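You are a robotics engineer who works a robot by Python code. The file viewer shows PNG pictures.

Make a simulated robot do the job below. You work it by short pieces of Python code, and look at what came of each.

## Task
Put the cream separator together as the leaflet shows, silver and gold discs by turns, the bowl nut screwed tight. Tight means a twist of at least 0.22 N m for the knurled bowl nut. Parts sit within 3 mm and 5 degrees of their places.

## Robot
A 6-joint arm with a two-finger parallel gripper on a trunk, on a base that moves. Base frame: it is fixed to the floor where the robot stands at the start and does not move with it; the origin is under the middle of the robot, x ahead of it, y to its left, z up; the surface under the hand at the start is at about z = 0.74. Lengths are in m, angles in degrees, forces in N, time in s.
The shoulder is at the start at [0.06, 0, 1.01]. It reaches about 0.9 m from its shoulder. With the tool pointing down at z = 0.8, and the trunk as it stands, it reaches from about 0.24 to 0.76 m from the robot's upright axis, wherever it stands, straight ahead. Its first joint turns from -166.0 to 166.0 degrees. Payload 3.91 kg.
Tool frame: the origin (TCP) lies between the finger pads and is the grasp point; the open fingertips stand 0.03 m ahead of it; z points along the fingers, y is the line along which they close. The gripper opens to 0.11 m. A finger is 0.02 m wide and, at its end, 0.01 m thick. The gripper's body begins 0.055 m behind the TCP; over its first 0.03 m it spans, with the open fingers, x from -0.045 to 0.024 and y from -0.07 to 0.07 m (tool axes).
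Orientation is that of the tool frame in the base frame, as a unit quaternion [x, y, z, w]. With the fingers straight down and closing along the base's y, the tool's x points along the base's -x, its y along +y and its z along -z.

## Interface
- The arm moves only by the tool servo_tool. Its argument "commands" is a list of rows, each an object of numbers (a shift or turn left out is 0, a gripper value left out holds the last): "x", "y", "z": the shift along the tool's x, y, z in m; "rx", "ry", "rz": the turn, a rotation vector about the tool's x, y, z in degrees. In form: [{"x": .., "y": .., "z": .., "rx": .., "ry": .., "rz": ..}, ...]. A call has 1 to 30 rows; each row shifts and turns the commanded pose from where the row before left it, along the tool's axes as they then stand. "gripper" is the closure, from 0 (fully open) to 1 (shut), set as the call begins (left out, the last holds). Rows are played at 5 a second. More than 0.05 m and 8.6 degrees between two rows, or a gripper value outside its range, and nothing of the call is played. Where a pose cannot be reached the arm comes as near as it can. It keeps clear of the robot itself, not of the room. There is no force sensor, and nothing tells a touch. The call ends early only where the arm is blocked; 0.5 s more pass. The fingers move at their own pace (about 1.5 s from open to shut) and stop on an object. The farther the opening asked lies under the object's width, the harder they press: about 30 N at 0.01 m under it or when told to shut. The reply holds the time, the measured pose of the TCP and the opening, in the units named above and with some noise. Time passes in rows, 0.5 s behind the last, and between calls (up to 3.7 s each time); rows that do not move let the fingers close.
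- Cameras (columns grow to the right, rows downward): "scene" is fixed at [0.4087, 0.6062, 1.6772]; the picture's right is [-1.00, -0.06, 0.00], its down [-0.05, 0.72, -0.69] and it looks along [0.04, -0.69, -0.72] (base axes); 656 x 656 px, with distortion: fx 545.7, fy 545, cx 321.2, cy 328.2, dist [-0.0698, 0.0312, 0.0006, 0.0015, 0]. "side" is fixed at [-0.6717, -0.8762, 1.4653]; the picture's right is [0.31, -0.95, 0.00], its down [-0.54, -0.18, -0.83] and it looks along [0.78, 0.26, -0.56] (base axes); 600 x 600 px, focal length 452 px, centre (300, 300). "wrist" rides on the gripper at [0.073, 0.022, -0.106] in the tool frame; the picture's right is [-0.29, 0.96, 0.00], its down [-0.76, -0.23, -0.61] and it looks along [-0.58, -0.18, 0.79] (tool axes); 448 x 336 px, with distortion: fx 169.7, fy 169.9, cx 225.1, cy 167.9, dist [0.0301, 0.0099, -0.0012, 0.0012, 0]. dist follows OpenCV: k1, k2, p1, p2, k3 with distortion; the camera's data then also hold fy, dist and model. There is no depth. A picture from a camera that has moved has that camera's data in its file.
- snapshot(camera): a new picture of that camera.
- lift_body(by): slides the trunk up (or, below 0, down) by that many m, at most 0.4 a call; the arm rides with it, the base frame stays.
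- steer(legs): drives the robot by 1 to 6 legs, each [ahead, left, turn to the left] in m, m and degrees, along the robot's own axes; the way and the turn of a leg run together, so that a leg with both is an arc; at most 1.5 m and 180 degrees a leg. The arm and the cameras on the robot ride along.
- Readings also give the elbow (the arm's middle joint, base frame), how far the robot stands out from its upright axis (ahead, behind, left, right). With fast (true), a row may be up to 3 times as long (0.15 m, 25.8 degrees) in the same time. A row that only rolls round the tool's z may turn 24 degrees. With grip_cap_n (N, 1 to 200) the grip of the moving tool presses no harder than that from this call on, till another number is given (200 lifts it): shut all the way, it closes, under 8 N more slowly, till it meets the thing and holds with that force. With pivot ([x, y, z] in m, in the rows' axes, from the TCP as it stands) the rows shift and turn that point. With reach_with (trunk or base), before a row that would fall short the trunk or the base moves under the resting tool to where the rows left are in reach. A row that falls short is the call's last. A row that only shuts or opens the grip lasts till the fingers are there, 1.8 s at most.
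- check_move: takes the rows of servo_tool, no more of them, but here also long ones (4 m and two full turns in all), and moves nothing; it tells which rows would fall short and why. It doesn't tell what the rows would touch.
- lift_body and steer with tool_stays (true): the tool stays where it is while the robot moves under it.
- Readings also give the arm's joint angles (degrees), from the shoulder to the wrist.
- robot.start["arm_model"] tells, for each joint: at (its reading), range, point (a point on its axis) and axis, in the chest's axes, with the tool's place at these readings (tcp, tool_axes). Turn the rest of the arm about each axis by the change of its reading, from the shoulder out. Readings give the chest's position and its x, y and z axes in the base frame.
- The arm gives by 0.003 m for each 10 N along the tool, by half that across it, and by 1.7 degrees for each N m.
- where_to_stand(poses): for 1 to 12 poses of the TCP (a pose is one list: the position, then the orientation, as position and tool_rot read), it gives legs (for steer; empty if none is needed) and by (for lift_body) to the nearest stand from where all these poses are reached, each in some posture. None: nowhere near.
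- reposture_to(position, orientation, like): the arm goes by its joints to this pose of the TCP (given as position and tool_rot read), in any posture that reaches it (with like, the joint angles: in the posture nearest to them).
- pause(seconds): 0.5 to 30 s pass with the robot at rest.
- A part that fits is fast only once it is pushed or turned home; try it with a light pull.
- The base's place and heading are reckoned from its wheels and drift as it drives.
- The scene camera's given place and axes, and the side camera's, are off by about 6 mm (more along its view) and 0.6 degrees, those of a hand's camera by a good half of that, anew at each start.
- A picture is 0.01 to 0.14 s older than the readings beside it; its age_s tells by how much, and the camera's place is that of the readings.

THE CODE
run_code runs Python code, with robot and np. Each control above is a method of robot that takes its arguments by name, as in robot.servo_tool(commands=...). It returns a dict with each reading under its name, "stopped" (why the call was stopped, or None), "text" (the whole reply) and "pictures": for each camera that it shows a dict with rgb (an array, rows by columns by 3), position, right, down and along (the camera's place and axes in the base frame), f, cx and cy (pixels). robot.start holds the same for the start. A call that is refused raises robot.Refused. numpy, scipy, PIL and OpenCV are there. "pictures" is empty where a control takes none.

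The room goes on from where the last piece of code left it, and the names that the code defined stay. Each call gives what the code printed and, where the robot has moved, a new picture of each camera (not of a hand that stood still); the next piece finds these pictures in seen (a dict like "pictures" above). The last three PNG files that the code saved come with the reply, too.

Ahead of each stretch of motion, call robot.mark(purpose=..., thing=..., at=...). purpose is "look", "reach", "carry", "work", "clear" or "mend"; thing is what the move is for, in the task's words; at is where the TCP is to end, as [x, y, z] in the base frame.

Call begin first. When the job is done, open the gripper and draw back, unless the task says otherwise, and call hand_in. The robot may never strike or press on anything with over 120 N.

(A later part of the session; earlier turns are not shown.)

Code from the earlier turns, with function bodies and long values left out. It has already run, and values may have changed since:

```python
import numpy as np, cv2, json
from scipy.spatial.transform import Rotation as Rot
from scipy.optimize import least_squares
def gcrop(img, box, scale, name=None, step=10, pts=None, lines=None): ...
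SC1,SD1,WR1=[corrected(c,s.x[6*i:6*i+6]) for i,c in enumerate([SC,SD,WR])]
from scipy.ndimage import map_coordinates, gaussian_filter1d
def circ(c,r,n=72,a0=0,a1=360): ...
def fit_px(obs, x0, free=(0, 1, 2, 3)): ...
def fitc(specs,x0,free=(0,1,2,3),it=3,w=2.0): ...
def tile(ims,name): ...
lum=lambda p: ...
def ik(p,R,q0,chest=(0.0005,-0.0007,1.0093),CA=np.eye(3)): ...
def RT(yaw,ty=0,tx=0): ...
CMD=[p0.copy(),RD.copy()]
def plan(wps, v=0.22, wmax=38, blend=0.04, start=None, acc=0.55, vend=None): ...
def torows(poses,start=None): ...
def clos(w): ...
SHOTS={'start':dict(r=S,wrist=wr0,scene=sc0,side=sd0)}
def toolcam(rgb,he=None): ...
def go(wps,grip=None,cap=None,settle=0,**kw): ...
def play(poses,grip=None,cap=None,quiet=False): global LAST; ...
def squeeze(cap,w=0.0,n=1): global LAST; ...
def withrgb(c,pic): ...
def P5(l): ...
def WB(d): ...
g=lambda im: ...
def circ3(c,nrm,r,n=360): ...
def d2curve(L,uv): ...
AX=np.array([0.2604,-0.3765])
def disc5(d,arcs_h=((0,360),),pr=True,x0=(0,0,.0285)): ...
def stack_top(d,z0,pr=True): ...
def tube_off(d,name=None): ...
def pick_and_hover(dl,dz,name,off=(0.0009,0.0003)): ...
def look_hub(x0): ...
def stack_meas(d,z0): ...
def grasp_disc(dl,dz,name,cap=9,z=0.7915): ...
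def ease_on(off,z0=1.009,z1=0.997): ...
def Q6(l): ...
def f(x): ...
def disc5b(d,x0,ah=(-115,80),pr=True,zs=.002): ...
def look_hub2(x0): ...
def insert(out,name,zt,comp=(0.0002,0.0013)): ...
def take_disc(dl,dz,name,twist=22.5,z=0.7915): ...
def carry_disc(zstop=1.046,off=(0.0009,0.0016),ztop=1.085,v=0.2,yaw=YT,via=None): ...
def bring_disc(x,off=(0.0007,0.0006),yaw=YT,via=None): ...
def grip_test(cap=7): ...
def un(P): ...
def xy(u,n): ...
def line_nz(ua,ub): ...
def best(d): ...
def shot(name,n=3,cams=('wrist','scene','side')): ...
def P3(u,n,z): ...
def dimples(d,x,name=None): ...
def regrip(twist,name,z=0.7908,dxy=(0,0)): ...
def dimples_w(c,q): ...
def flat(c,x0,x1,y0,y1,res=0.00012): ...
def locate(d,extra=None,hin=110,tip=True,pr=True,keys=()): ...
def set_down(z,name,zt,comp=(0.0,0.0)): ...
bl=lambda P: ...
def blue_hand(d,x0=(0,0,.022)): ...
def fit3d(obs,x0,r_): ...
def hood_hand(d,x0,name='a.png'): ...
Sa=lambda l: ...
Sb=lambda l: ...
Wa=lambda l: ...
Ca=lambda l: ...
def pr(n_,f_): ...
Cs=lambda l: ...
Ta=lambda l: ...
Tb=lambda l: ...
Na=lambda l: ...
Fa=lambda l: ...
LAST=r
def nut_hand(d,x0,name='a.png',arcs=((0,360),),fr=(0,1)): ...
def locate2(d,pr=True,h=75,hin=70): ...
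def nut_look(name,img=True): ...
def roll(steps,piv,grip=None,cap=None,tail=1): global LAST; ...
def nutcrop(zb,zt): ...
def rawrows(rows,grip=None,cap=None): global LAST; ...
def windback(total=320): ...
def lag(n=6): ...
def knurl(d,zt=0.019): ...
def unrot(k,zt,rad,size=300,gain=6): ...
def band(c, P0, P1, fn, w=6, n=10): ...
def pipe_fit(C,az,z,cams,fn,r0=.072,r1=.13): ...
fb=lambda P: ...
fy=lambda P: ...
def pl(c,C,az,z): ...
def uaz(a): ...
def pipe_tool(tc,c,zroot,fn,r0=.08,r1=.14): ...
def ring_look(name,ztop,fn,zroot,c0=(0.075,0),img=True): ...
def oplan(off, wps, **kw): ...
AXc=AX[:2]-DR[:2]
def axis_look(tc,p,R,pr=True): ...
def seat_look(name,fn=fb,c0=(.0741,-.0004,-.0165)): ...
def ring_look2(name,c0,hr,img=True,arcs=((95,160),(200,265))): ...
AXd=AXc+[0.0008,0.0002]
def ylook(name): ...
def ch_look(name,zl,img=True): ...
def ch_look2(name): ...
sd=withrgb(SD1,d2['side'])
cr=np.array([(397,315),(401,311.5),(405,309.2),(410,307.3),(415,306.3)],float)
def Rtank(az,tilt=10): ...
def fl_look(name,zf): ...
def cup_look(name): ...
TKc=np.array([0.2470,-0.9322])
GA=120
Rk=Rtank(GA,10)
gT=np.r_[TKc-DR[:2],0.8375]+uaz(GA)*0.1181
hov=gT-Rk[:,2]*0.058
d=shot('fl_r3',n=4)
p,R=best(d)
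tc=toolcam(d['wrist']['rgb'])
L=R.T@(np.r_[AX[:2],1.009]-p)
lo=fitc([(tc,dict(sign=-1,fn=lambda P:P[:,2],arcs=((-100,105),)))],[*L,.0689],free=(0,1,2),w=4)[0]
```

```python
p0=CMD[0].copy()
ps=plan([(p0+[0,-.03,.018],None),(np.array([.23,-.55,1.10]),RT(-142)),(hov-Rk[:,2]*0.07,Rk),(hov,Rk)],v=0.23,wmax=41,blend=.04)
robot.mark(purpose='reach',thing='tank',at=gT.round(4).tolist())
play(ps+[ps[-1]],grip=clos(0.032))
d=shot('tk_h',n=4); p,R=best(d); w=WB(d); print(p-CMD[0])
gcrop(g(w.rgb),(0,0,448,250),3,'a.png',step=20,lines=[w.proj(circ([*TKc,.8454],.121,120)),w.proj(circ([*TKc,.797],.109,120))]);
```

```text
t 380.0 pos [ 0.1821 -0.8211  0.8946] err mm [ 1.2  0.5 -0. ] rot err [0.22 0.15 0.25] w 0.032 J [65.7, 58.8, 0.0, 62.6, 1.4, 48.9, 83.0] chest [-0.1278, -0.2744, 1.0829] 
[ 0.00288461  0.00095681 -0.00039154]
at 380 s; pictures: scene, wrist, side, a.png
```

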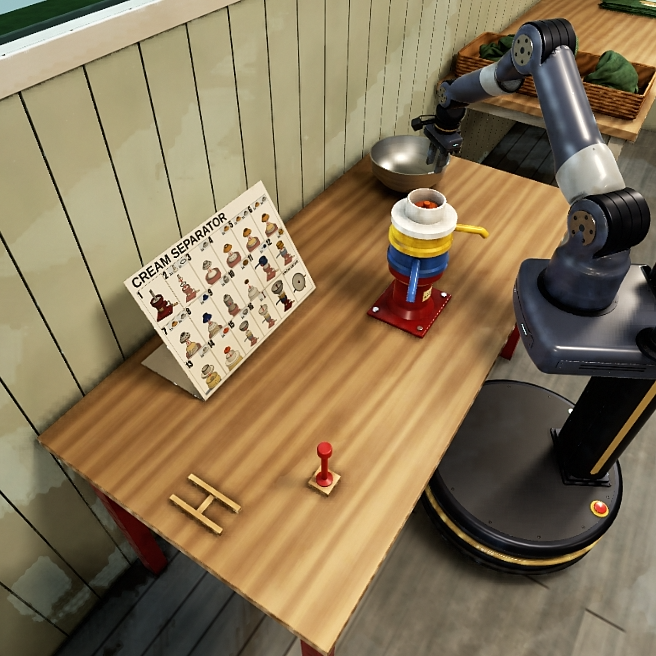

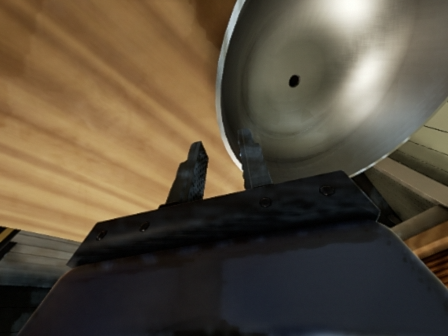

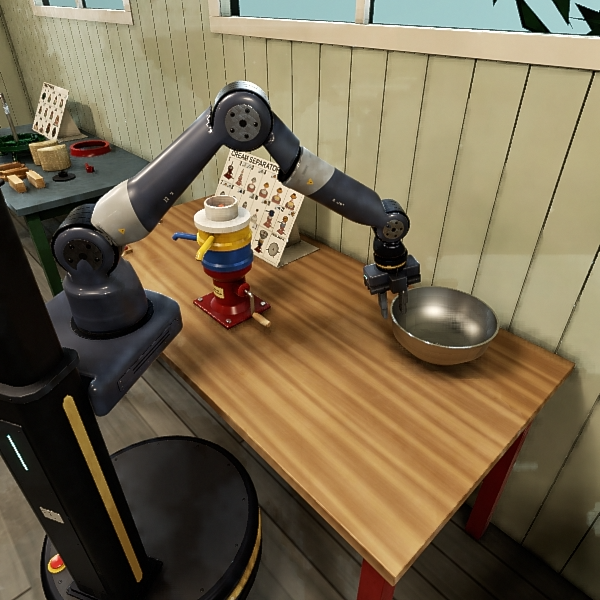

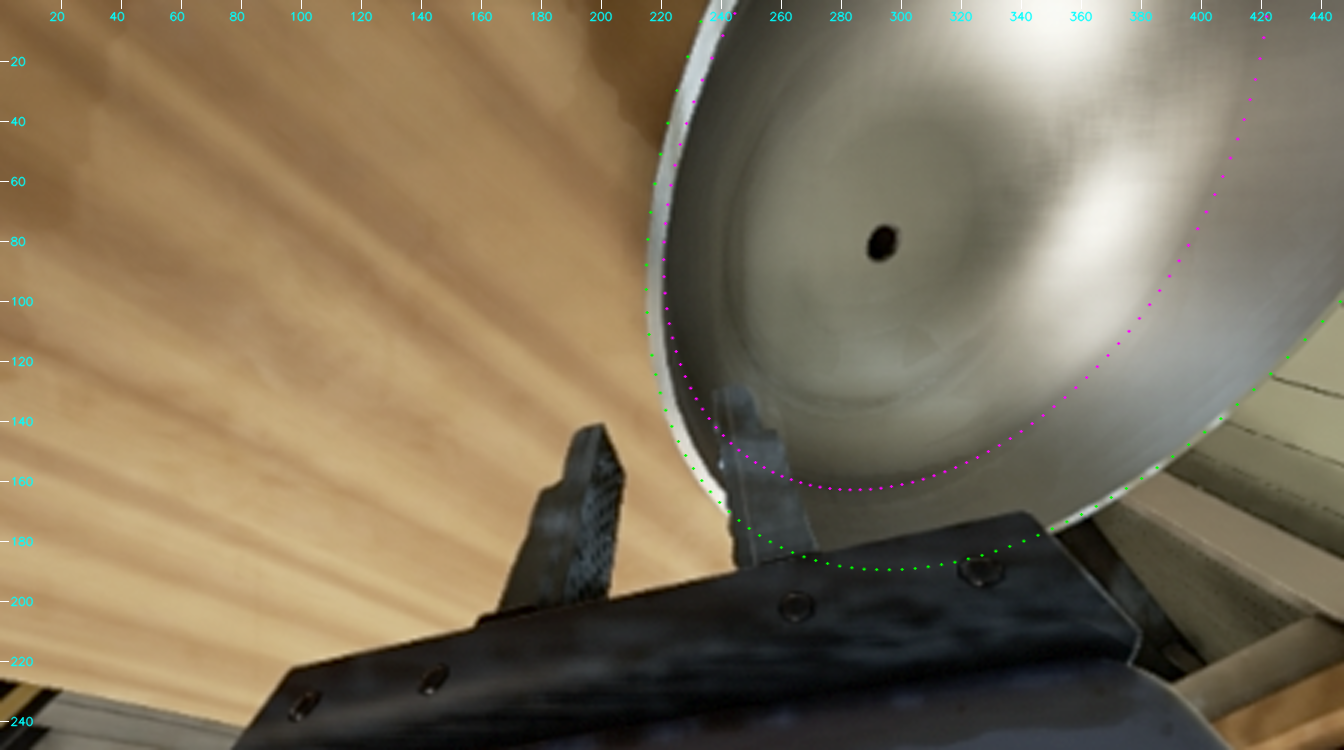

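```python
def azs(c,C,lim):
    a=np.arange(0,360,2.); P=circ(C[:3],C[3],180,0,358); u=c.proj(P); return a,u
a_,u_=azs(w,np.r_[TKc,.8454,.121],0)
ok=[(int(a),tuple(u.round(0))) for a,u in zip(a_,u_) if 0<u[0]<448 and 0<u[1]<200]; print(ok[::4])
ro=fitc([(w,dict(sign=-1,fn=lambda P:P[:,2],arcs=((70,140),)))],[*TKc,.8454,.121],free=(0,1),w=3); print('outer',ro[0].round(4),ro[1])
ri=fitc([(w,dict(sign=1,fn=lum,arcs=((70,140),)))],[*ro[0][:2],.8454,.1175],free=(3,),w=3); print('inner',ri[0].round(4),ri[1])
def blob(c,uv,r=9):
    x0,y0=int(uv[0]-r),int(uv[1]-r); s=c.rgb[y0:y0+2*r+1,x0:x0+2*r+1].astype(float).mean(2)
    bg=np.median(np.r_[s[0],s[-1],s[:,0],s[:,-1]]); m=np.clip((bg*.75-s)/(bg*.75-s.min()),0,1)
    Y,X=np.mgrid[:s.shape[0],:s.shape[1]]; return np.array([(m*X).sum()/m.sum()+x0,(m*Y).sum()/m.sum()+y0]),m.sum()
hb,ar=blob(w,(294,81)); print(hb,ar)
for z in (.745,.75,.755,.76): print(z,(w.onz(hb[None],z)[0][:2]-TKc)*1000)
print(sd.onz(np.array([[437,342.8]]),.755))
hf=fitc([(w,dict(sign=1,fn=lum))],[*w.onz(hb[None],.753)[0],.006],free=(0,1,3),w=2); print(hf[0].round(4),hf[1])
gcrop(g(g(w.rgb)),(200,20,400,190),6,'a.png',step=20,lines=[w.proj(circ(ro[0][:3],ro[0][3],120)),w.proj(circ(ri[0][:3],ri[0][3],120))]);
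```

```text
[(74, (np.float64(235.0), np.float64(3.0))), (82, (np.float64(224.0), np.float64(33.0))), (90, (np.float64(218.0), np.float64(61.0))), (98, (np.float64(215.0), np.float64(85.0))), (106, (np.float64(215.0), np.float64(106.0))), (114, (np.float64(218.0), np.float64(124.0))), (122, (np.float64(223.0), np.float64(140.0))), (130, (np.float64(229.0), np.float64(153.0))), (138, (np.float64(236.0), np.float64(163.0))), (146, (np.float64(245.0), np.float64(172.0))), (154, (np.float64(254.0), np.float64(179.0))), (162, (np.float64(264.0), np.float64(184.0))), (170, (np.float64(274.0), np.float64(187.0))), (178, (np.float64(285.0), np.float64(189.0))), (186, (np.float64(296.0), np.float64(189.0))), (194, (np.float64(307.0), np.float64(189.0))), (202, (np.float64(319.0), np.float64(187.0))), (210, (np.float64(331.0), np.float64(183.0))), (218, (np.float64(344.0), np.float64(179.0))), (226, (np.float64(357.0), np.float64(173.0))), (234, (np.float64(370.0), np.float64(165.0))), (242, (np.float64(383.0), np.float64(157.0))), (250, (np.float64(397.0), np.float64(146.0))), (258, (np.float64(412.0), np.float64(134.0))), (266, (np.float64(427.0), np.float64(120.0))), (274, (np.float64(442.0), np.float64(104.0)))]
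outer [ 0.2455 -0.9324  0.8454  0.121 ] 0.3104675637008303
inner [ 0.2455 -0.9324  0.8454  0.1164] 0.1412134790418545
[293.62679045  80.7384552 ] 86.64575645756457
0.745 [-1.69852709 -5.09634039]
0.75 [-1.61299696 -2.22260789]
0.755 [-1.52746682  0.6511246 ]
0.76 [-1.44193669  3.5248571 ]
[[ 0.25018663 -0.93305266  0.755     ]]
[ 0.2452 -0.9327  0.753   0.0075] 0.24166850547040755
at 380 s; pictures: a.png
```

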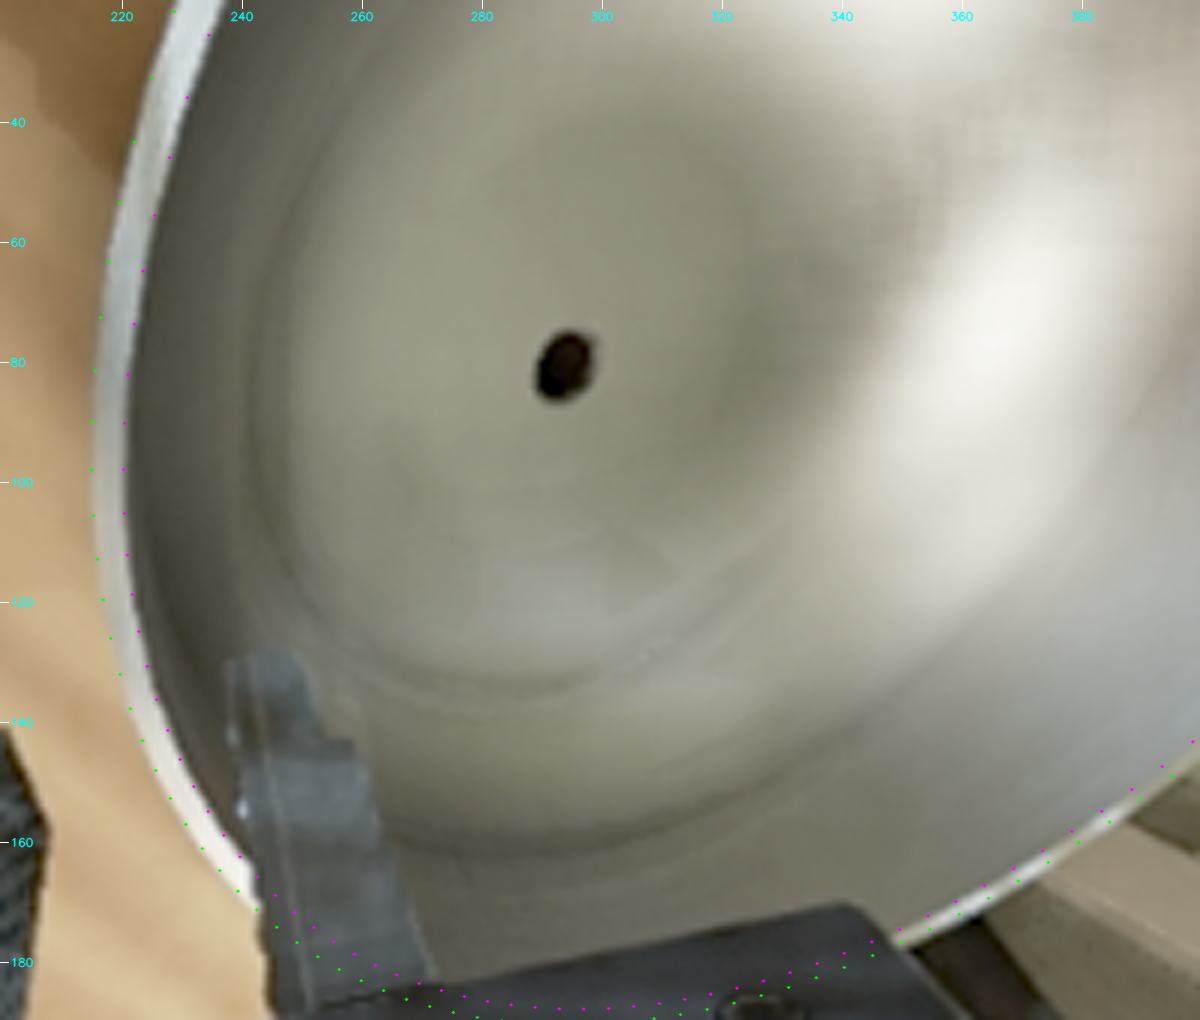

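```python
TKc=np.array([0.2454,-0.9325])
crw=np.array([(265,158.5),(280,162),(295,161.5),(310,158),(325,151.5),(340,142.5),(355,130)],float)
q,r_=fit_px([(w,crw),(sd,cr+[0,0])],[*TKc,.797,.109],free=(2,3)); print(q,r_)
slope=np.degrees(np.arctan((.1168-q[3])/(.8454-q[2]))); print('inner slope',slope)
q2,r_=fit_px([(w,crw)],[*TKc,.797,.109],free=(2,3)); print(q2,r_)
```

```text
[ 0.2454     -0.9325      0.79743228  0.10615036] 0.6097181036748494
inner slope 12.51759684636208
[ 0.2454     -0.9325      0.79801406  0.10535982] 0.23973731570224338
at 380 s; pictures: none, as the robot has not moved
```

```python
Rk=Rtank(GA,11.7)
gT=np.r_[TKc,0.8375]+uaz(GA)*0.1171-[0.0027,0.0009,0]
robot.mark(purpose='reach',thing='tank',at=gT.round(4).tolist())
go([(gT-Rk[:,2]*0.04,Rk),(gT,Rk)],v=0.1,blend=.012,settle=1)
d=shot('tk_g',n=3); p,R=best(d); w=WB(d); print(p-CMD[0], 'r',np.linalg.norm(p[:2]-TKc))
hb,ar=blob(w,w.proj(np.r_[TKc,.7535])[0]); Hh=w.onz(hb[None],.7535)[0]; print(hb,Hh,R.T@(Hh-p))
ro=fitc([(w,dict(sign=-1,fn=lambda P:P[:,2],arcs=((84,118),)))],[*TKc,.8454,.121],free=(3,),w=5); print('outer',ro[0].round(4),ro[1])
gcrop(g(w.rgb),(130,0,448,220),4,'a.png',step=20,lines=[w.proj(circ([*TKc,.8454],.121,120)),w.proj(circ([*TKc,.798],.1055,120))]);
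```

```text
t 381.3 pos [ 0.1861 -0.8337  0.836 ] err mm [ 1.9 -1.7 -1.5] rot err [0.13 0.11 0.31] w 0.032 J [65.8, 65.6, 0.0, 60.6, 1.8, 42.2, 82.4] chest [-0.1278, -0.2745, 1.0829] 
[ 0.00402845 -0.00037447 -0.00112661] r 0.11533319278619543
[304.9952436   90.75870359] [ 0.24544409 -0.93367054  0.7535    ] [-0.00164844  0.09743702  0.10446961]
outer [ 0.2454 -0.9325  0.8454  0.1201] 0.5915543189657959
at 381 s; pictures: scene, wrist, side, a.png
```

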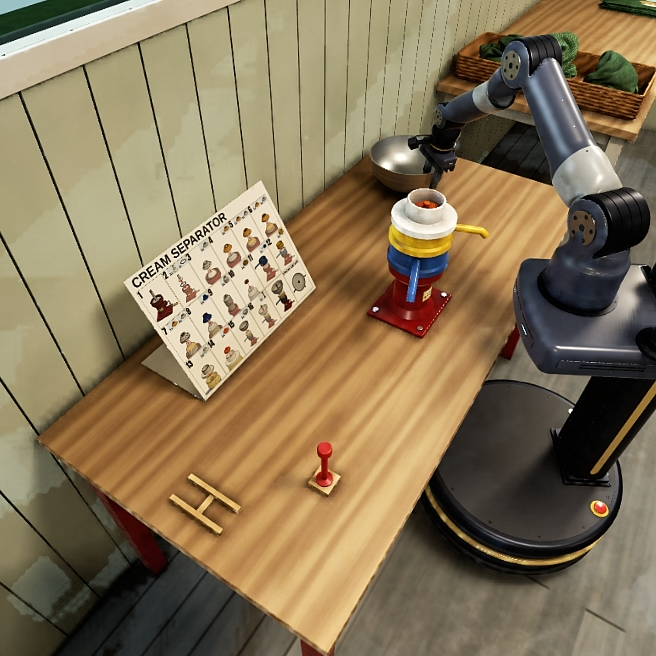

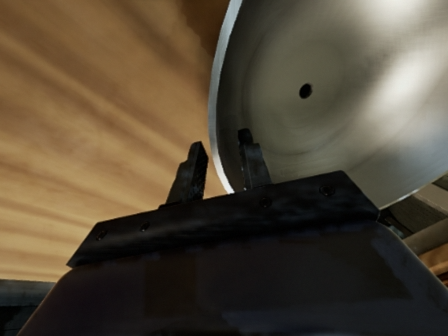

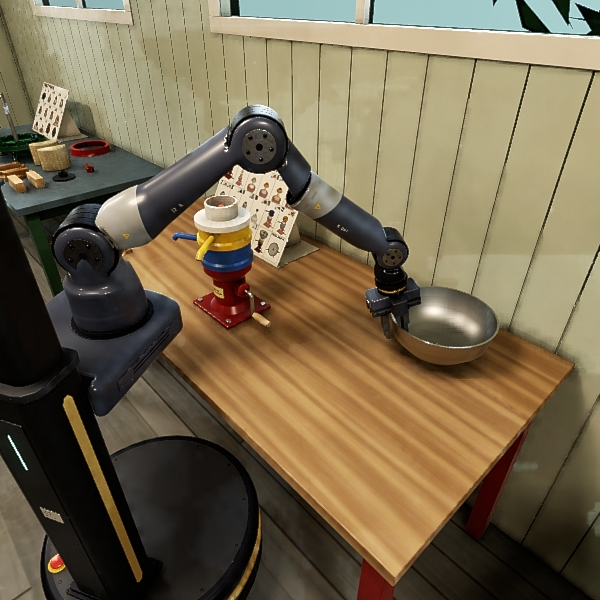

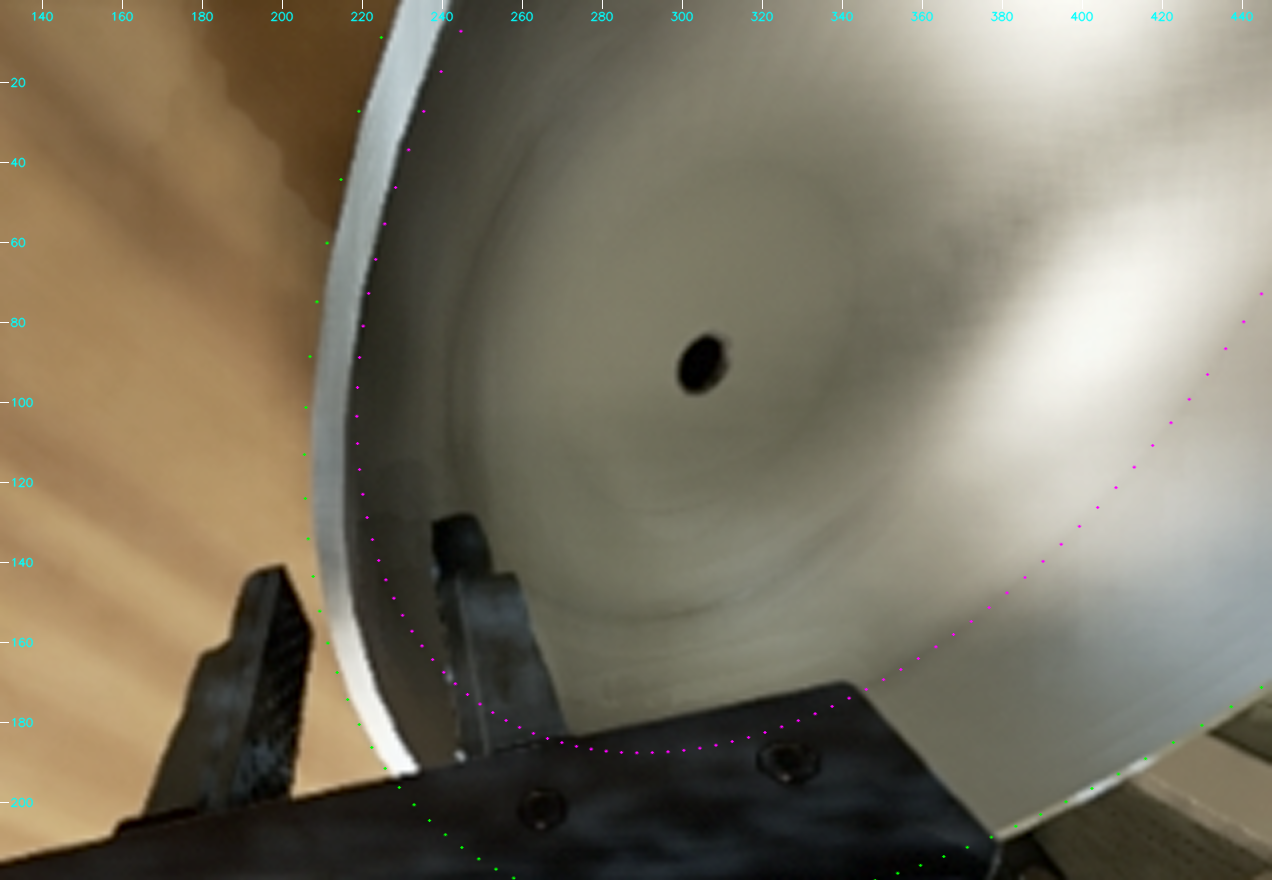

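```python
robot.mark(purpose='carry',thing='tank',at=[0.19,-0.28,1.135])
squeeze(200)
d=shot('tk_c',n=3); tc=toolcam(d['wrist']['rgb']); hb,ar=blob(tc,(305,91)); print('hole px',hb)
go([(CMD[0]+[0,0.003,.045],None)],v=0.08,acc=.3,settle=1)
d=shot('tk_l',n=5); tc=toolcam(d['wrist']['rgb']); hb,ar=blob(tc,(303,91),12); print('hole px',hb)
```

```text
t 382.3 pos [ 0.1863 -0.8338  0.8365] err mm [ 2.1 -1.8 -1. ] rot err [ 0.32 -0.1   0.08] w 0.0036 J [65.8, 65.6, 0.0, 60.5, 2.0, 42.4, 82.4] chest [-0.1278, -0.2746, 1.0829] 
hole px [303.62608082  86.55232045]
t 383.5 pos [ 0.1866 -0.8282  0.8812] err mm [ 2.4  0.8 -1.3] rot err [0.33 0.28 0.27] w 0.0036 J [65.7, 60.7, 0.0, 61.6, 1.5, 46.6, 82.8] chest [-0.1277, -0.2746, 1.0829] 
hole px [304.98909132  85.99992503]
at 383 s; pictures: scene, wrist, side
```

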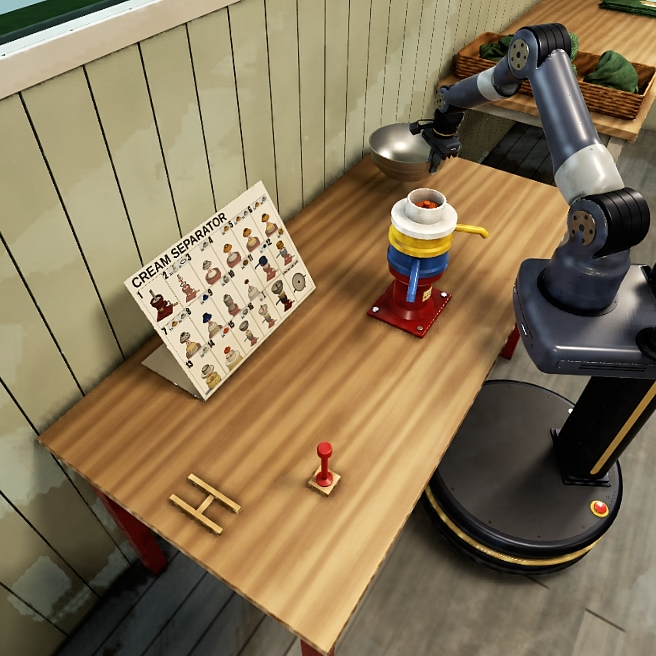

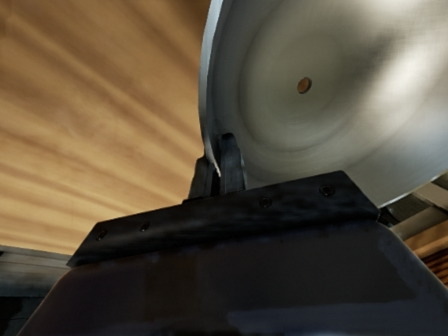

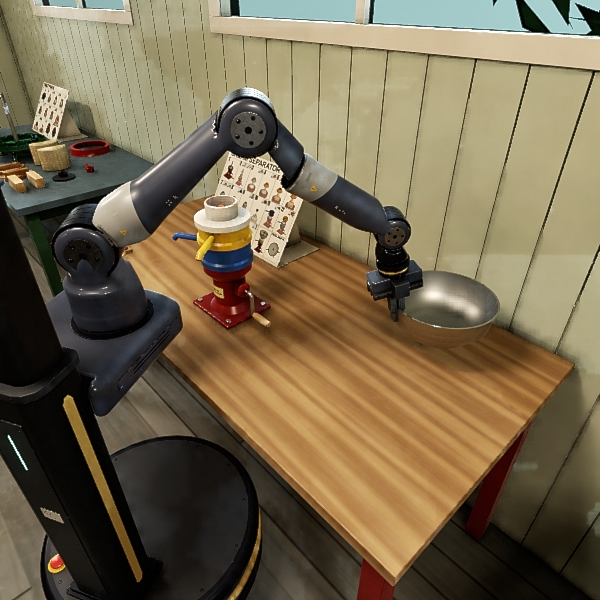

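```python
def edges3(c,ctr,nrm,r,arcs,w=3,fn=None,sign=0,step=3,thr=5):
    nrm=np.array(nrm)/np.linalg.norm(nrm); e1=np.cross([0,1,0],nrm); e1/=np.linalg.norm(e1); e2=np.cross(nrm,e1)
    img=c.rgb.astype(float); out=[]; ss=np.arange(-w-1,w+1.01,0.1)
    for a0,a1 in arcs:
        t=np.radians(np.arange(a0,a1+.1,step)); D=np.cos(t)[:,None]*e1+np.sin(t)[:,None]*e2; T=-np.sin(t)[:,None]*e1+np.cos(t)[:,None]*e2
        P=ctr+r*D; a=c.proj(P); tt=c.proj(P+T*1e-4)-a; tt/=np.linalg.norm(tt,axis=1,keepdims=True)
        nn=np.c_[tt[:,1],-tt[:,0]]; o=c.proj(P+D*1e-4)-a; nn*=np.sign((nn*o).sum(1))[:,None]
        for p_,v in zip(a,nn):
            if not(3<p_[0]<img.shape[1]-4 and 3<p_[1]<img.shape[0]-4): continue
            xy_=p_+ss[:,None]*v
            prof=np.stack([map_coordinates(img[...,k],[xy_[:,1],xy_[:,0]],order=1) for k in range(3)],1)
            if fn is not None: prof=fn(prof)[:,None]
            gr=gaussian_filter1d(prof,5,axis=0,order=1,mode='nearest')*10
            s=np.linalg.norm(gr,axis=1) if sign==0 else sign*gr.mean(1)
            i=np.argmax(s[10:-10])+10
            if s[i]>thr and 10<i<len(ss)-11: out.append(xy_[i])
    return np.array(out).reshape(-1,2)
p,R=best(d); w=WB(d); sc=withrgb(SC1,d['scene']); sd=withrgb(SD1,d['side'])
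c0=np.r_[TKc+[.005,.005],.8454+.0447]
L=lambda c,ctr,n:[c.proj(circ3(ctr,n,.121,120)),c.proj(circ3(ctr-np.array(n)*.092,n,.0075,24))]
gcrop(g(w.rgb),(180,0,448,220),5,'a.png',step=20,lines=L(w,c0,[0,0,1]))
tile([gcrop(g(sd.rgb),(384,262,508,360),5,step=20,lines=L(sd,c0,[0,0,1])),gcrop(g(sc.rgb),(362,115,460,195),6,step=20,lines=L(sc,c0,[0,0,1]))],'b.png')
```

```text
at 383 s; pictures: a.png, b.png
```

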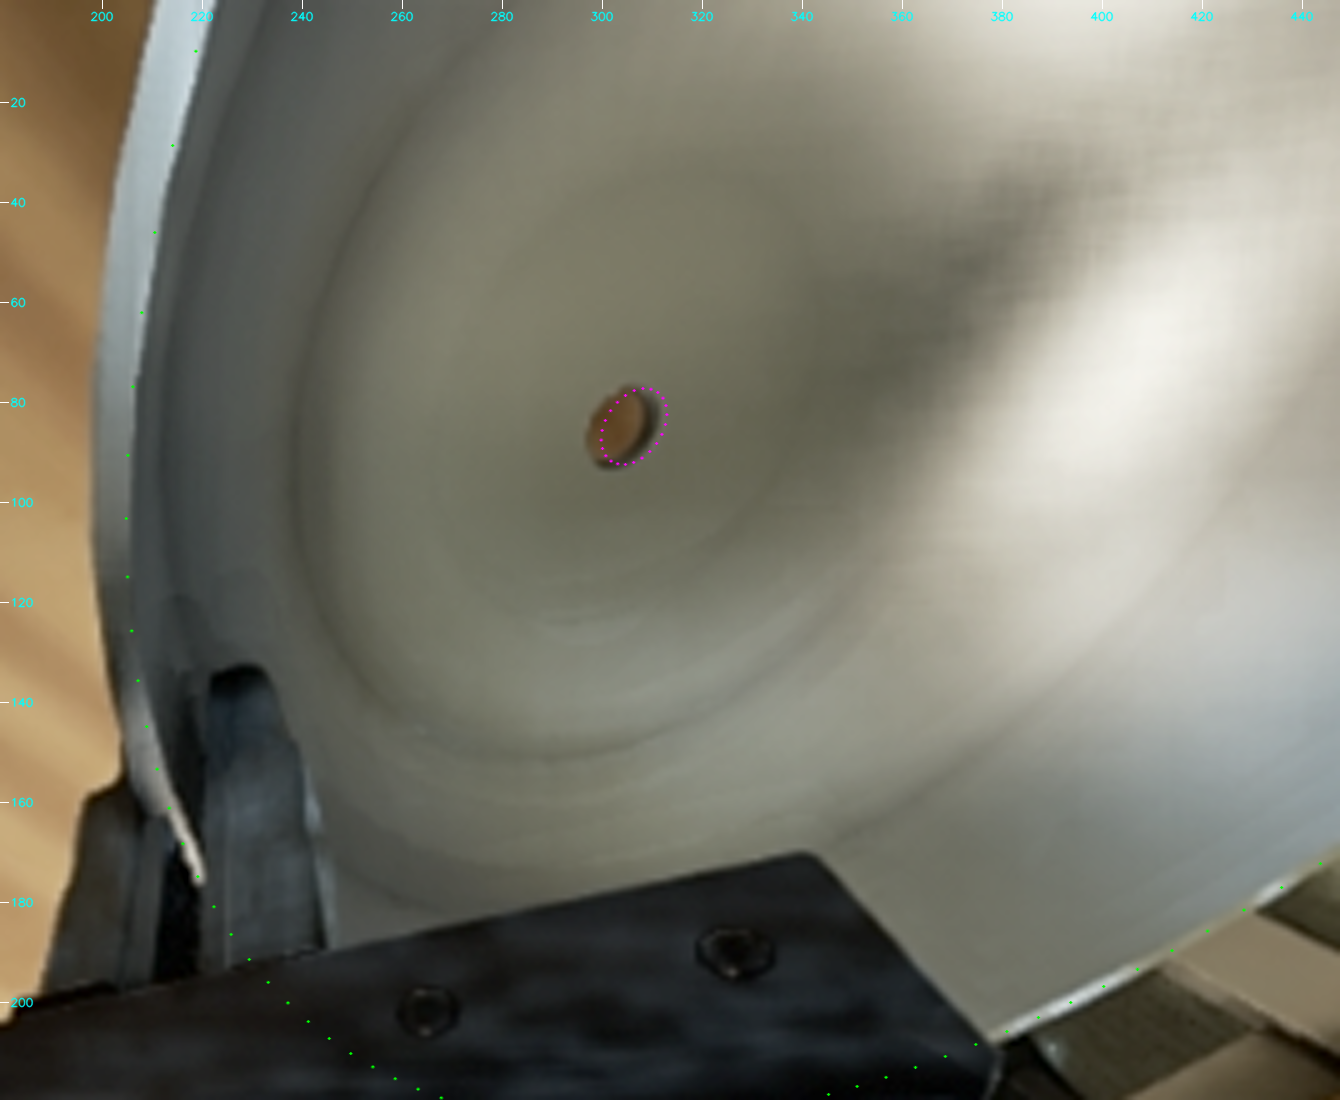

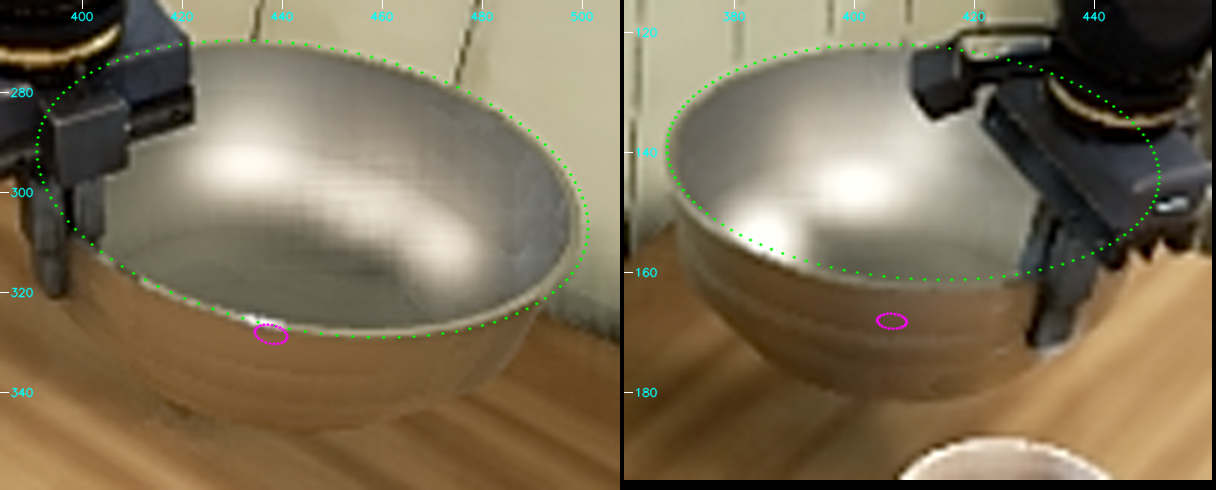

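```python
def tank_fit(d,ctr,nrm,fixed=True,pr=True,w0=4,azg=GA,img=True):
    w=WB(d); p,R=best(d); ctr=np.array(ctr,float); nrm=np.array(nrm,float)
    for it,ww in enumerate((w0,2.5,2)):
        obs=[(w,0,.121,edges3(w,ctr,nrm,.121,((azg-34,azg-8),),w=ww*1.6,fn=lambda P:P[:,2],sign=-1,step=1.5)),
             (w,0,.1164,edges3(w,ctr,nrm,.1164,((azg-34,azg-20),),w=ww*1.3,fn=lum,sign=1,step=1.5)),
             (w,0,.1185,edges3(w,ctr,nrm,.1185,((azg+104,azg+128),),w=ww*.7,fn=lum,sign=1,step=1.5)) if False else None,
             (w,0,.121,edges3(w,ctr,nrm,.121,((azg+106,azg+126),),w=ww*.7,fn=lambda P:P[:,2],sign=-1,step=1.5)),
             (w,-.092,.0075,edges3(w,ctr-nrm/np.linalg.norm(nrm)*.092,nrm,.0075,((0,350),),w=min(ww,3),fn=lambda P:P[:,2],sign=1,step=12))]
        obs=[o for o in obs if o is not None and len(o[3])>2]
        x,cost=fit3d(obs,ctr,None); ctr=x[:3]; nrm=np.array([x[3],x[4],1.]); nrm/=np.linalg.norm(nrm)
    if pr: print('n',[len(o[3]) for o in obs],'rim centre',ctr.round(4),'tilt deg',np.degrees(nrm[:2]).round(2),'cost',round(cost,2),'in tool',(R.T@(ctr-p)).round(4),(R.T@nrm).round(4))
    if img: gcrop(g(w.rgb),(180,0,448,220),5,'a.png',step=20,lines=[w.proj(circ3(ctr,nrm,.121,120)),w.proj(circ3(ctr-nrm*.092,nrm,.0075,24)),w.proj(circ3(ctr,nrm,.1164,120)),w.proj(circ3(ctr-nrm*.0474,nrm,.1055,120))])
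    return ctr,nrm,R.T@(ctr-p),R.T@nrm
print('on table:'); r0=tank_fit(SHOTS['tk_g'],np.r_[TKc+[.0005,-.001],.8454],[0,0,1.],img=False)
print('lifted:'); r1=tank_fit(d,c0+[-.001,.003,0],[0,0,1.])
def rim_fixed(d,ctr,nrm,arcs_sd,arcs_sc,r=.1207):
    sc=withrgb(SC1,d['scene']); sd=withrgb(SD1,d['side'])
    for ww in (2.5,1.5):
        obs=[(c,0,r,edges3(c,ctr,nrm,r,ar,w=ww,fn=f,sign=sg,step=2)) for c,ar,f,sg in ((sd,arcs_sd,None,0),(sc,arcs_sc,None,0))]
        x,cost=fit3d([o for o in obs if len(o[3])],ctr,None); ctr=x[:3]; nrm=np.array([x[3],x[4],1.]); nrm/=np.linalg.norm(nrm)
    print('fixed cams',ctr.round(4),np.degrees(nrm[:2]).round(2),round(cost,1)); return ctr,nrm
c1,n1=r1[:2]
tile([gcrop(g(sd.rgb),(384,262,508,360),5,step=20,lines=L(sd,c1,n1)),gcrop(g(sc.rgb),(362,115,460,195),6,step=20,lines=L(sc,c1,n1))],'b.png')
```

```text
on table:
n [15, 10, 14, 30] rim centre [ 0.246  -0.9333  0.8461] tilt deg [0.51 0.08] cost 18.53 in tool [-0.0011  0.1159  0.0138] [ 0.0075  0.2032 -0.9791]
lifted:
n [13, 10, 14, 30] rim centre [ 0.2535 -0.9241  0.8863] tilt deg [2.57 2.03] cost 41.74 in tool [0.0086 0.1144 0.0171] [ 0.0551  0.1857 -0.9811]
at 383 s; pictures: a.png, b.png
```

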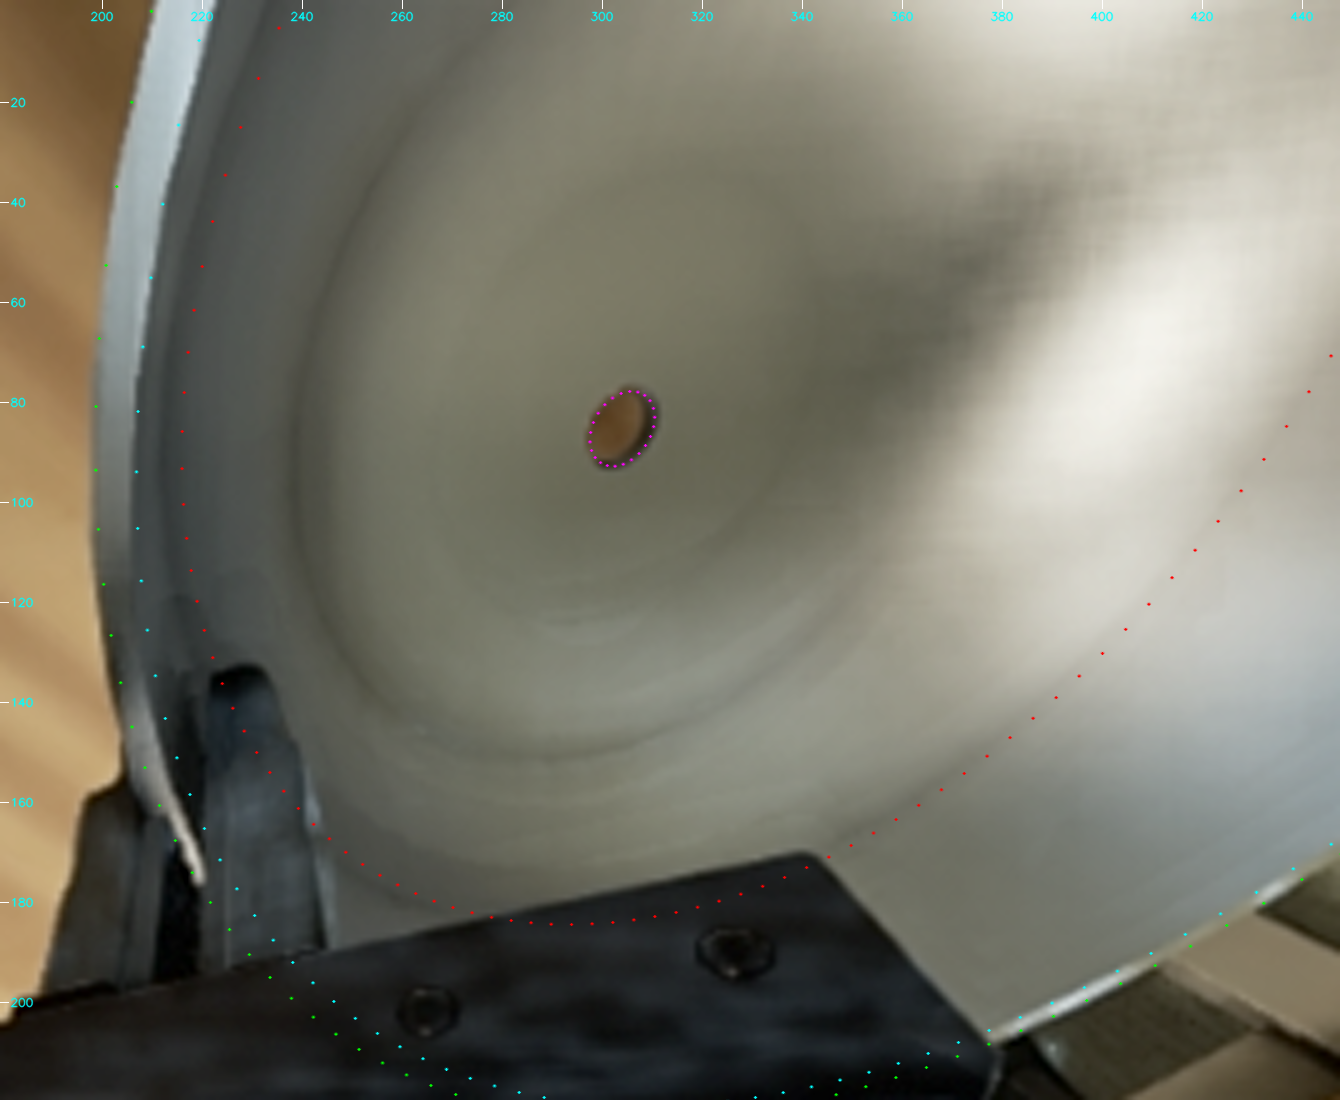

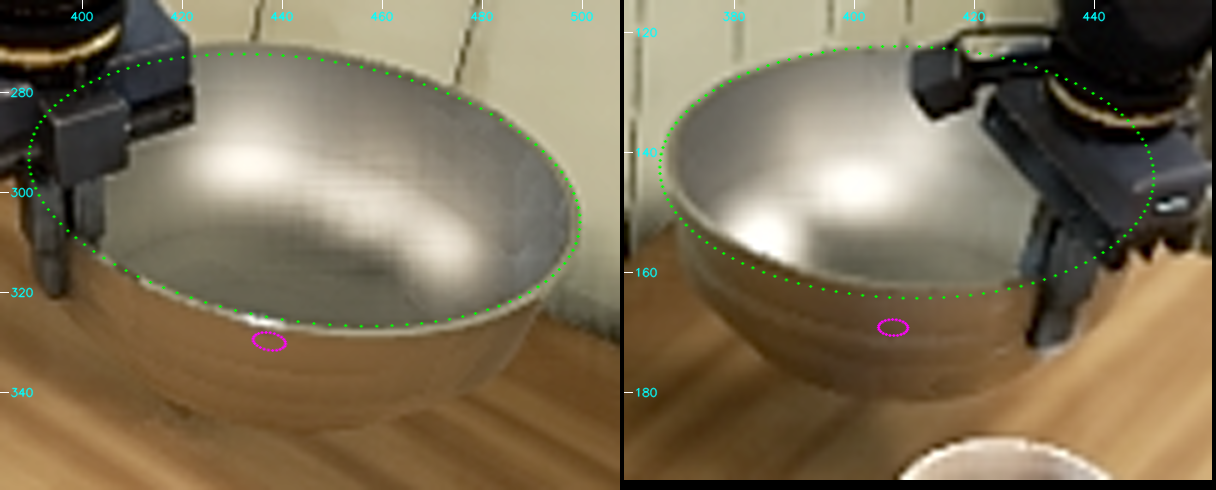

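```python
def tank_joint(d,ctr,nrm,azg,sd_arcs,sc_arcs,pr=True,img=True,wrist=True):
    w=WB(d); p,R=best(d); sc=withrgb(SC1,d['scene']); sd=withrgb(SD1,d['side'])
    ctr=np.array(ctr,float); nrm=np.array(nrm,float)/np.linalg.norm(nrm)
    for ww in (3,2,1.5):
        obs=[]
        for c,arcs in ((sd,sd_arcs),(sc,sc_arcs)):
            va=np.degrees(np.arctan2(*(c.pos[:2]-ctr[:2])[::-1]))
            for a0,a1,kind in arcs:
                if kind=='near': obs.append((c,-.001,.1215,edges3(c,ctr,nrm,.121,((va+a0,va+a1),),w=ww,fn=lambda P:P[:,2],sign=-1,step=2)))
                if kind=='far': obs.append((c,0,.1205,edges3(c,ctr,nrm,.121,((va+a0,va+a1),),w=ww,fn=lum,sign=1,step=2)))
                if kind=='in': obs.append((c,0,.1164,edges3(c,ctr,nrm,.1164,((va+a0,va+a1),),w=ww,fn=lum,sign=1,step=2)))
        if wrist:
            obs+=[(w,0,.121,edges3(w,ctr,nrm,.121,((azg-34,azg-8),),w=ww*2.5,fn=lambda P:P[:,2],sign=-1,step=1.5)),
                  (w,-.092,.0080,edges3(w,ctr-nrm*.092,nrm,.0078,((0,350),),w=3,fn=lambda P:P[:,2],sign=1,step=12))]
        obs=[o for o in obs if len(o[3])>2]
        def f(x):
            n=np.array([x[3],x[4],1.]); n/=np.linalg.norm(n)
            return np.concatenate([d2curve(cc.proj(circ3(x[:3]+n*hh,n,rr_,720)),uv)/((0.6 if cc is w else 0.2)*np.sqrt(len(uv)/4)) for cc,hh,rr_,uv in obs])
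        s=least_squares(f,np.r_[ctr,nrm[:2]/nrm[2]],x_scale=[.001]*3+[.02]*2,loss='soft_l1'); x=s.x
        ctr=x[:3]; nrm=np.array([x[3],x[4],1.]); nrm/=np.linalg.norm(nrm)
    if pr: print('n',[len(o[3]) for o in obs],'rim',ctr.round(4),'tilt',np.degrees(nrm[:2]).round(2),'cost',round(s.cost,1),'in tool',(R.T@(ctr-p)).round(4),(R.T@nrm).round(4))
    if img:
        ims=[]
        for c in (sd,sc):
            l=c.proj(circ3(ctr,nrm,.121,120)); lo=l.min(0)-8; hi=l.max(0)+[8,45]
            ims.append(gcrop(g(c.rgb),(*lo,*hi),max(1,int(700/(hi[0]-lo[0]))),step=20,lines=[l]+[o[3] for o in obs if o[0] is c]))
        tile(ims,'b.png')
    return ctr,nrm,R.T@(ctr-p),R.T@nrm
SDA=((-30,70,'near'),(110,200,'far')); SCA=((-75,5,'near'),(-175,-115,'far'))
SDA=((-30,70,'near'),(110,200,'far'))
for wr in (False,True):
    r0=tank_joint(SHOTS['tk_g'],np.r_[TKc,.8454],[0,0,1],GA,SDA,((-75,-15,'near'),(-175,-115,'far')),wrist=wr,img=False)
    r1=tank_joint(SHOTS['tk_l'],c0+[-.001,.003,0],[0,0,1],GA,SDA,SCA,wrist=wr)
```

```text
n [51, 46, 31, 30] rim [ 0.2459 -0.9324  0.8456] tilt [-0.1  -0.09] cost 17.3 in tool [-0.0006  0.115   0.0141] [-0.0033  0.2004 -0.9797]
n [51, 45, 36, 30] rim [ 0.2513 -0.9242  0.889 ] tilt [0.42 0.63] cost 13.7 in tool [0.0066 0.1139 0.0143] [ 0.0104  0.1882 -0.9821]
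n [51, 45, 31, 29, 15, 30] rim [ 0.2456 -0.9332  0.8456] tilt [0.1  0.02] cost 21.1 in tool [-0.0013  0.1155  0.0142] [ 7.000e-04  2.006e-01 -9.797e-01]
n [51, 45, 36, 31, 15, 30] rim [ 0.2508 -0.9241  0.8892] tilt [0.53 0.75] cost 27.1 in tool [0.0062 0.1136 0.014 ] [ 0.0132  0.1873 -0.9822]
at 383 s; pictures: b.png
```

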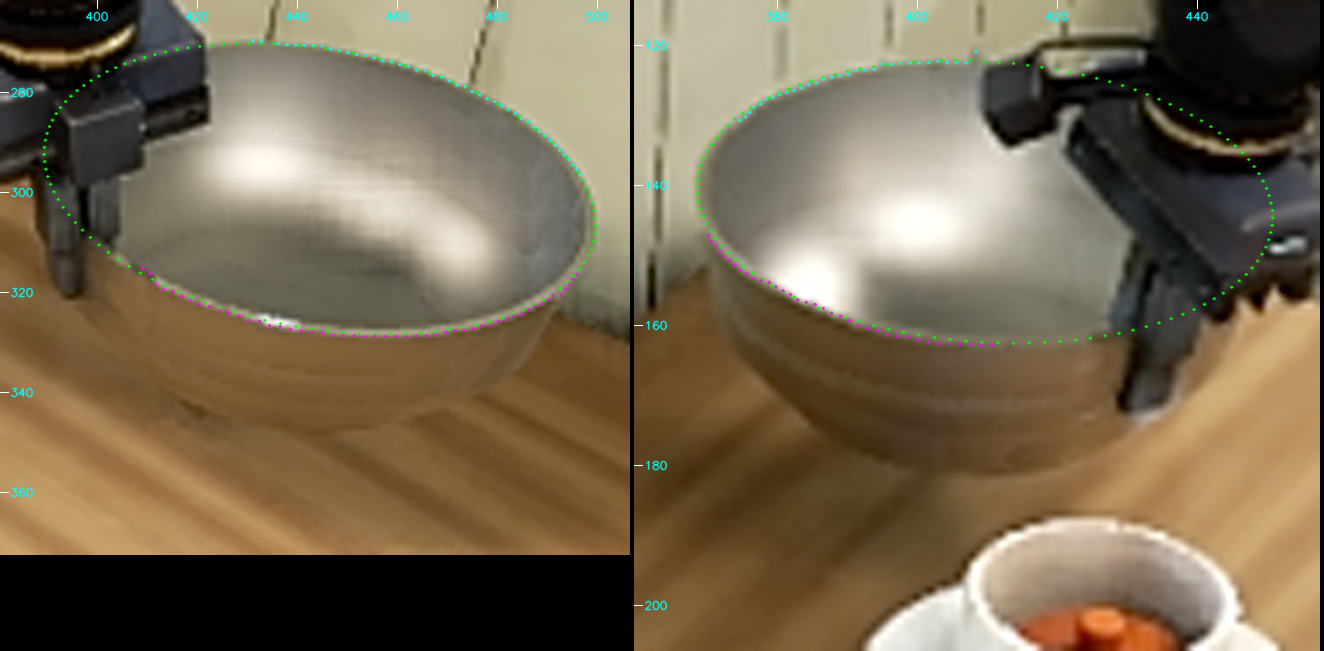

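```python
TRC=np.array([0.0064,0.1137,0.0141]); TN=np.array([0.012,0.1875,-0.982]); TN/=np.linalg.norm(TN)
OFFT=TRC-0.1064*TN
def level(Rc,nw):
    ax=np.cross(nw,[0,0,1.]); return Rot.from_rotvec(ax).as_matrix()@Rc
p,R=best(SHOTS['tk_l'])
Rl=level(CMD[1],R@TN)
Rz=lambda a:Rot.from_euler('z',a,degrees=True).as_matrix()
c0=CMD[0]+CMD[1]@OFFT
ps=oplan(OFFT,[(np.r_[c0[:2]*.9+AXd*.1,.93],Rl),(np.r_[c0[:2]*.55+AXd*.45,1.075],Rz(3)@Rl),(np.r_[AXd,1.088],Rz(10)@Rl),(np.r_[AXd,1.057],Rz(10)@Rl)],v=0.18,wmax=30,blend=.05,acc=.3,vend=(.06,.03))
print(np.array([np.r_[np.linalg.norm((q+Q@OFFT)[:2]-AXc),(q+Q@OFFT)[2],np.linalg.norm(q[:2]-AXc),q[2]] for q,Q in ps]).round(3).tolist())
t=robot.check_move(commands=torows(ps[:30]))['text'][:300]; print(t)
q=LAST['joint angles']; ch=np.array(LAST['chest position'])
for a,Q in ps[::4]+[ps[-1]]:
    q,e=ik(a,Q,q,ch); print(q,e)
```

```text
rows 25 max step 0.0346 0.8
[[0.546, 0.797, 0.454, 0.894], [0.537, 0.82, 0.445, 0.917], [0.525, 0.852, 0.434, 0.949], [0.512, 0.884, 0.422, 0.982], [0.497, 0.914, 0.407, 1.012], [0.477, 0.941, 0.388, 1.038], [0.451, 0.963, 0.363, 1.061], [0.424, 0.984, 0.336, 1.082], [0.396, 1.005, 0.31, 1.102], [0.368, 1.025, 0.284, 1.123], [0.341, 1.046, 0.258, 1.144], [0.312, 1.063, 0.231, 1.161], [0.28, 1.074, 0.202, 1.171], [0.247, 1.077, 0.172, 1.175], [0.212, 1.079, 0.143, 1.177], [0.177, 1.08, 0.116, 1.178], [0.143, 1.082, 0.094, 1.18], [0.108, 1.083, 0.08, 1.181], [0.074, 1.085, 0.078, 1.183], [0.04, 1.086, 0.09, 1.184], [0.013, 1.087, 0.106, 1.185], [0.003, 1.083, 0.113, 1.181], [0.001, 1.074, 0.115, 1.172], [0.001, 1.063, 0.115, 1.16], [0.001, 1.057, 0.115, 1.155]]
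every row is in reach
[65.8 58.6  0.  63.5  1.7 46.4 83.1] 0.0
[63.9 42.7  0.  70.2  1.8 55.9 85.4] 0.0
[58.3 24.2  0.  82.3  0.8 62.2 89.9] 0.0
[48.7  7.1  0.  90.8 -0.8 70.8 98.1] 0.0
[ 29.4  -7.2   0.  102.3  -4.   74.2 114.7] 0.0
[  0.4 -13.5   0.  105.9  -8.3  79.8 140.9] 0.0
[ -2.9 -12.6   0.  110.5  -8.9  74.7 144.7] 0.0
[ -2.9 -12.6   0.  110.5  -8.9  74.7 144.7] 0.0
at 383 s; pictures: scene, wrist, side
```

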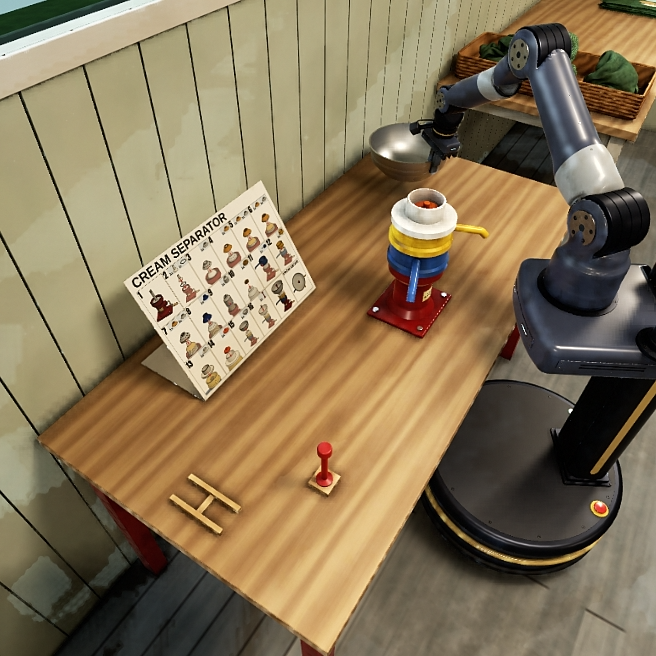

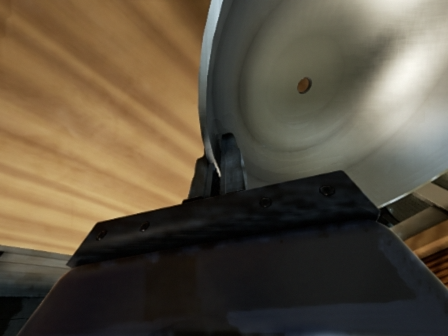

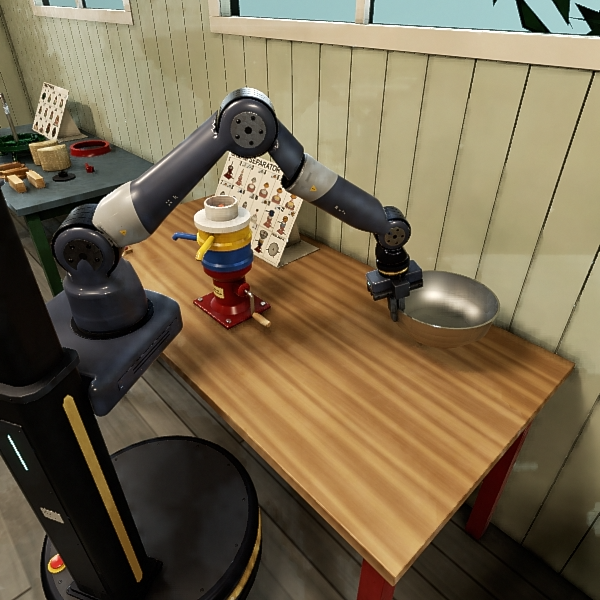

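```python
robot.mark(purpose='carry',thing='tank',at=(ps[-1][0]-[0,0,.02]).round(4).tolist())
play(ps+[ps[-1]]*2)
d=shot('tk_p',n=6); p,R=best(d); w=WB(d); sc=withrgb(SC1,d['scene']); sd=withrgb(SD1,d['side'])
ctr=p+R@TRC; nw=R@TN; print('rim',ctr.round(4),np.degrees(nw[:2]).round(2),'foot-axis',((ctr-nw*.1064)[:2]-AX[:2])*1000,(ctr-nw*.1064)[2])
ims=[]
for c in (sd,sc):
    l=c.proj(circ3(ctr,nw,.121,120)); lo=l.min(0)-8; hi=l.max(0)+[8,55]
    ims.append(gcrop(g(c.rgb),(*lo,*hi),max(1,int(760/(hi[0]-lo[0]))),step=20,lines=[l,c.proj(circ3(ctr-nw*.1064,nw,.044,48)),c.proj(circ([*AX[:2],1.046],.039,48))]))
tile(ims,'b.png')
gcrop(g(w.rgb),(180,0,448,220),4,'a.png',step=20,lines=[w.proj(circ3(ctr,nw,.121,120)),w.proj(circ3(ctr-nw*.092,nw,.0078,24))]);
```

```text
t 389.7 pos [ 0.1797 -0.2959  1.1541] err mm [-0.5 -3.3 -0.7] rot err [-0.07  0.35  0.02] w 0.0036 J [-1.9, -12.5, 0.0, 110.5, -8.8, 74.8, 143.5] chest [-0.1262, -0.2717, 1.0835] 
rim [ 0.261  -0.378   1.1629] [-0.1   0.42] foot-axis [ 0.75890666 -2.23455922] 1.0564614050405365
at 390 s; pictures: scene, wrist, side, b.png, a.png
```

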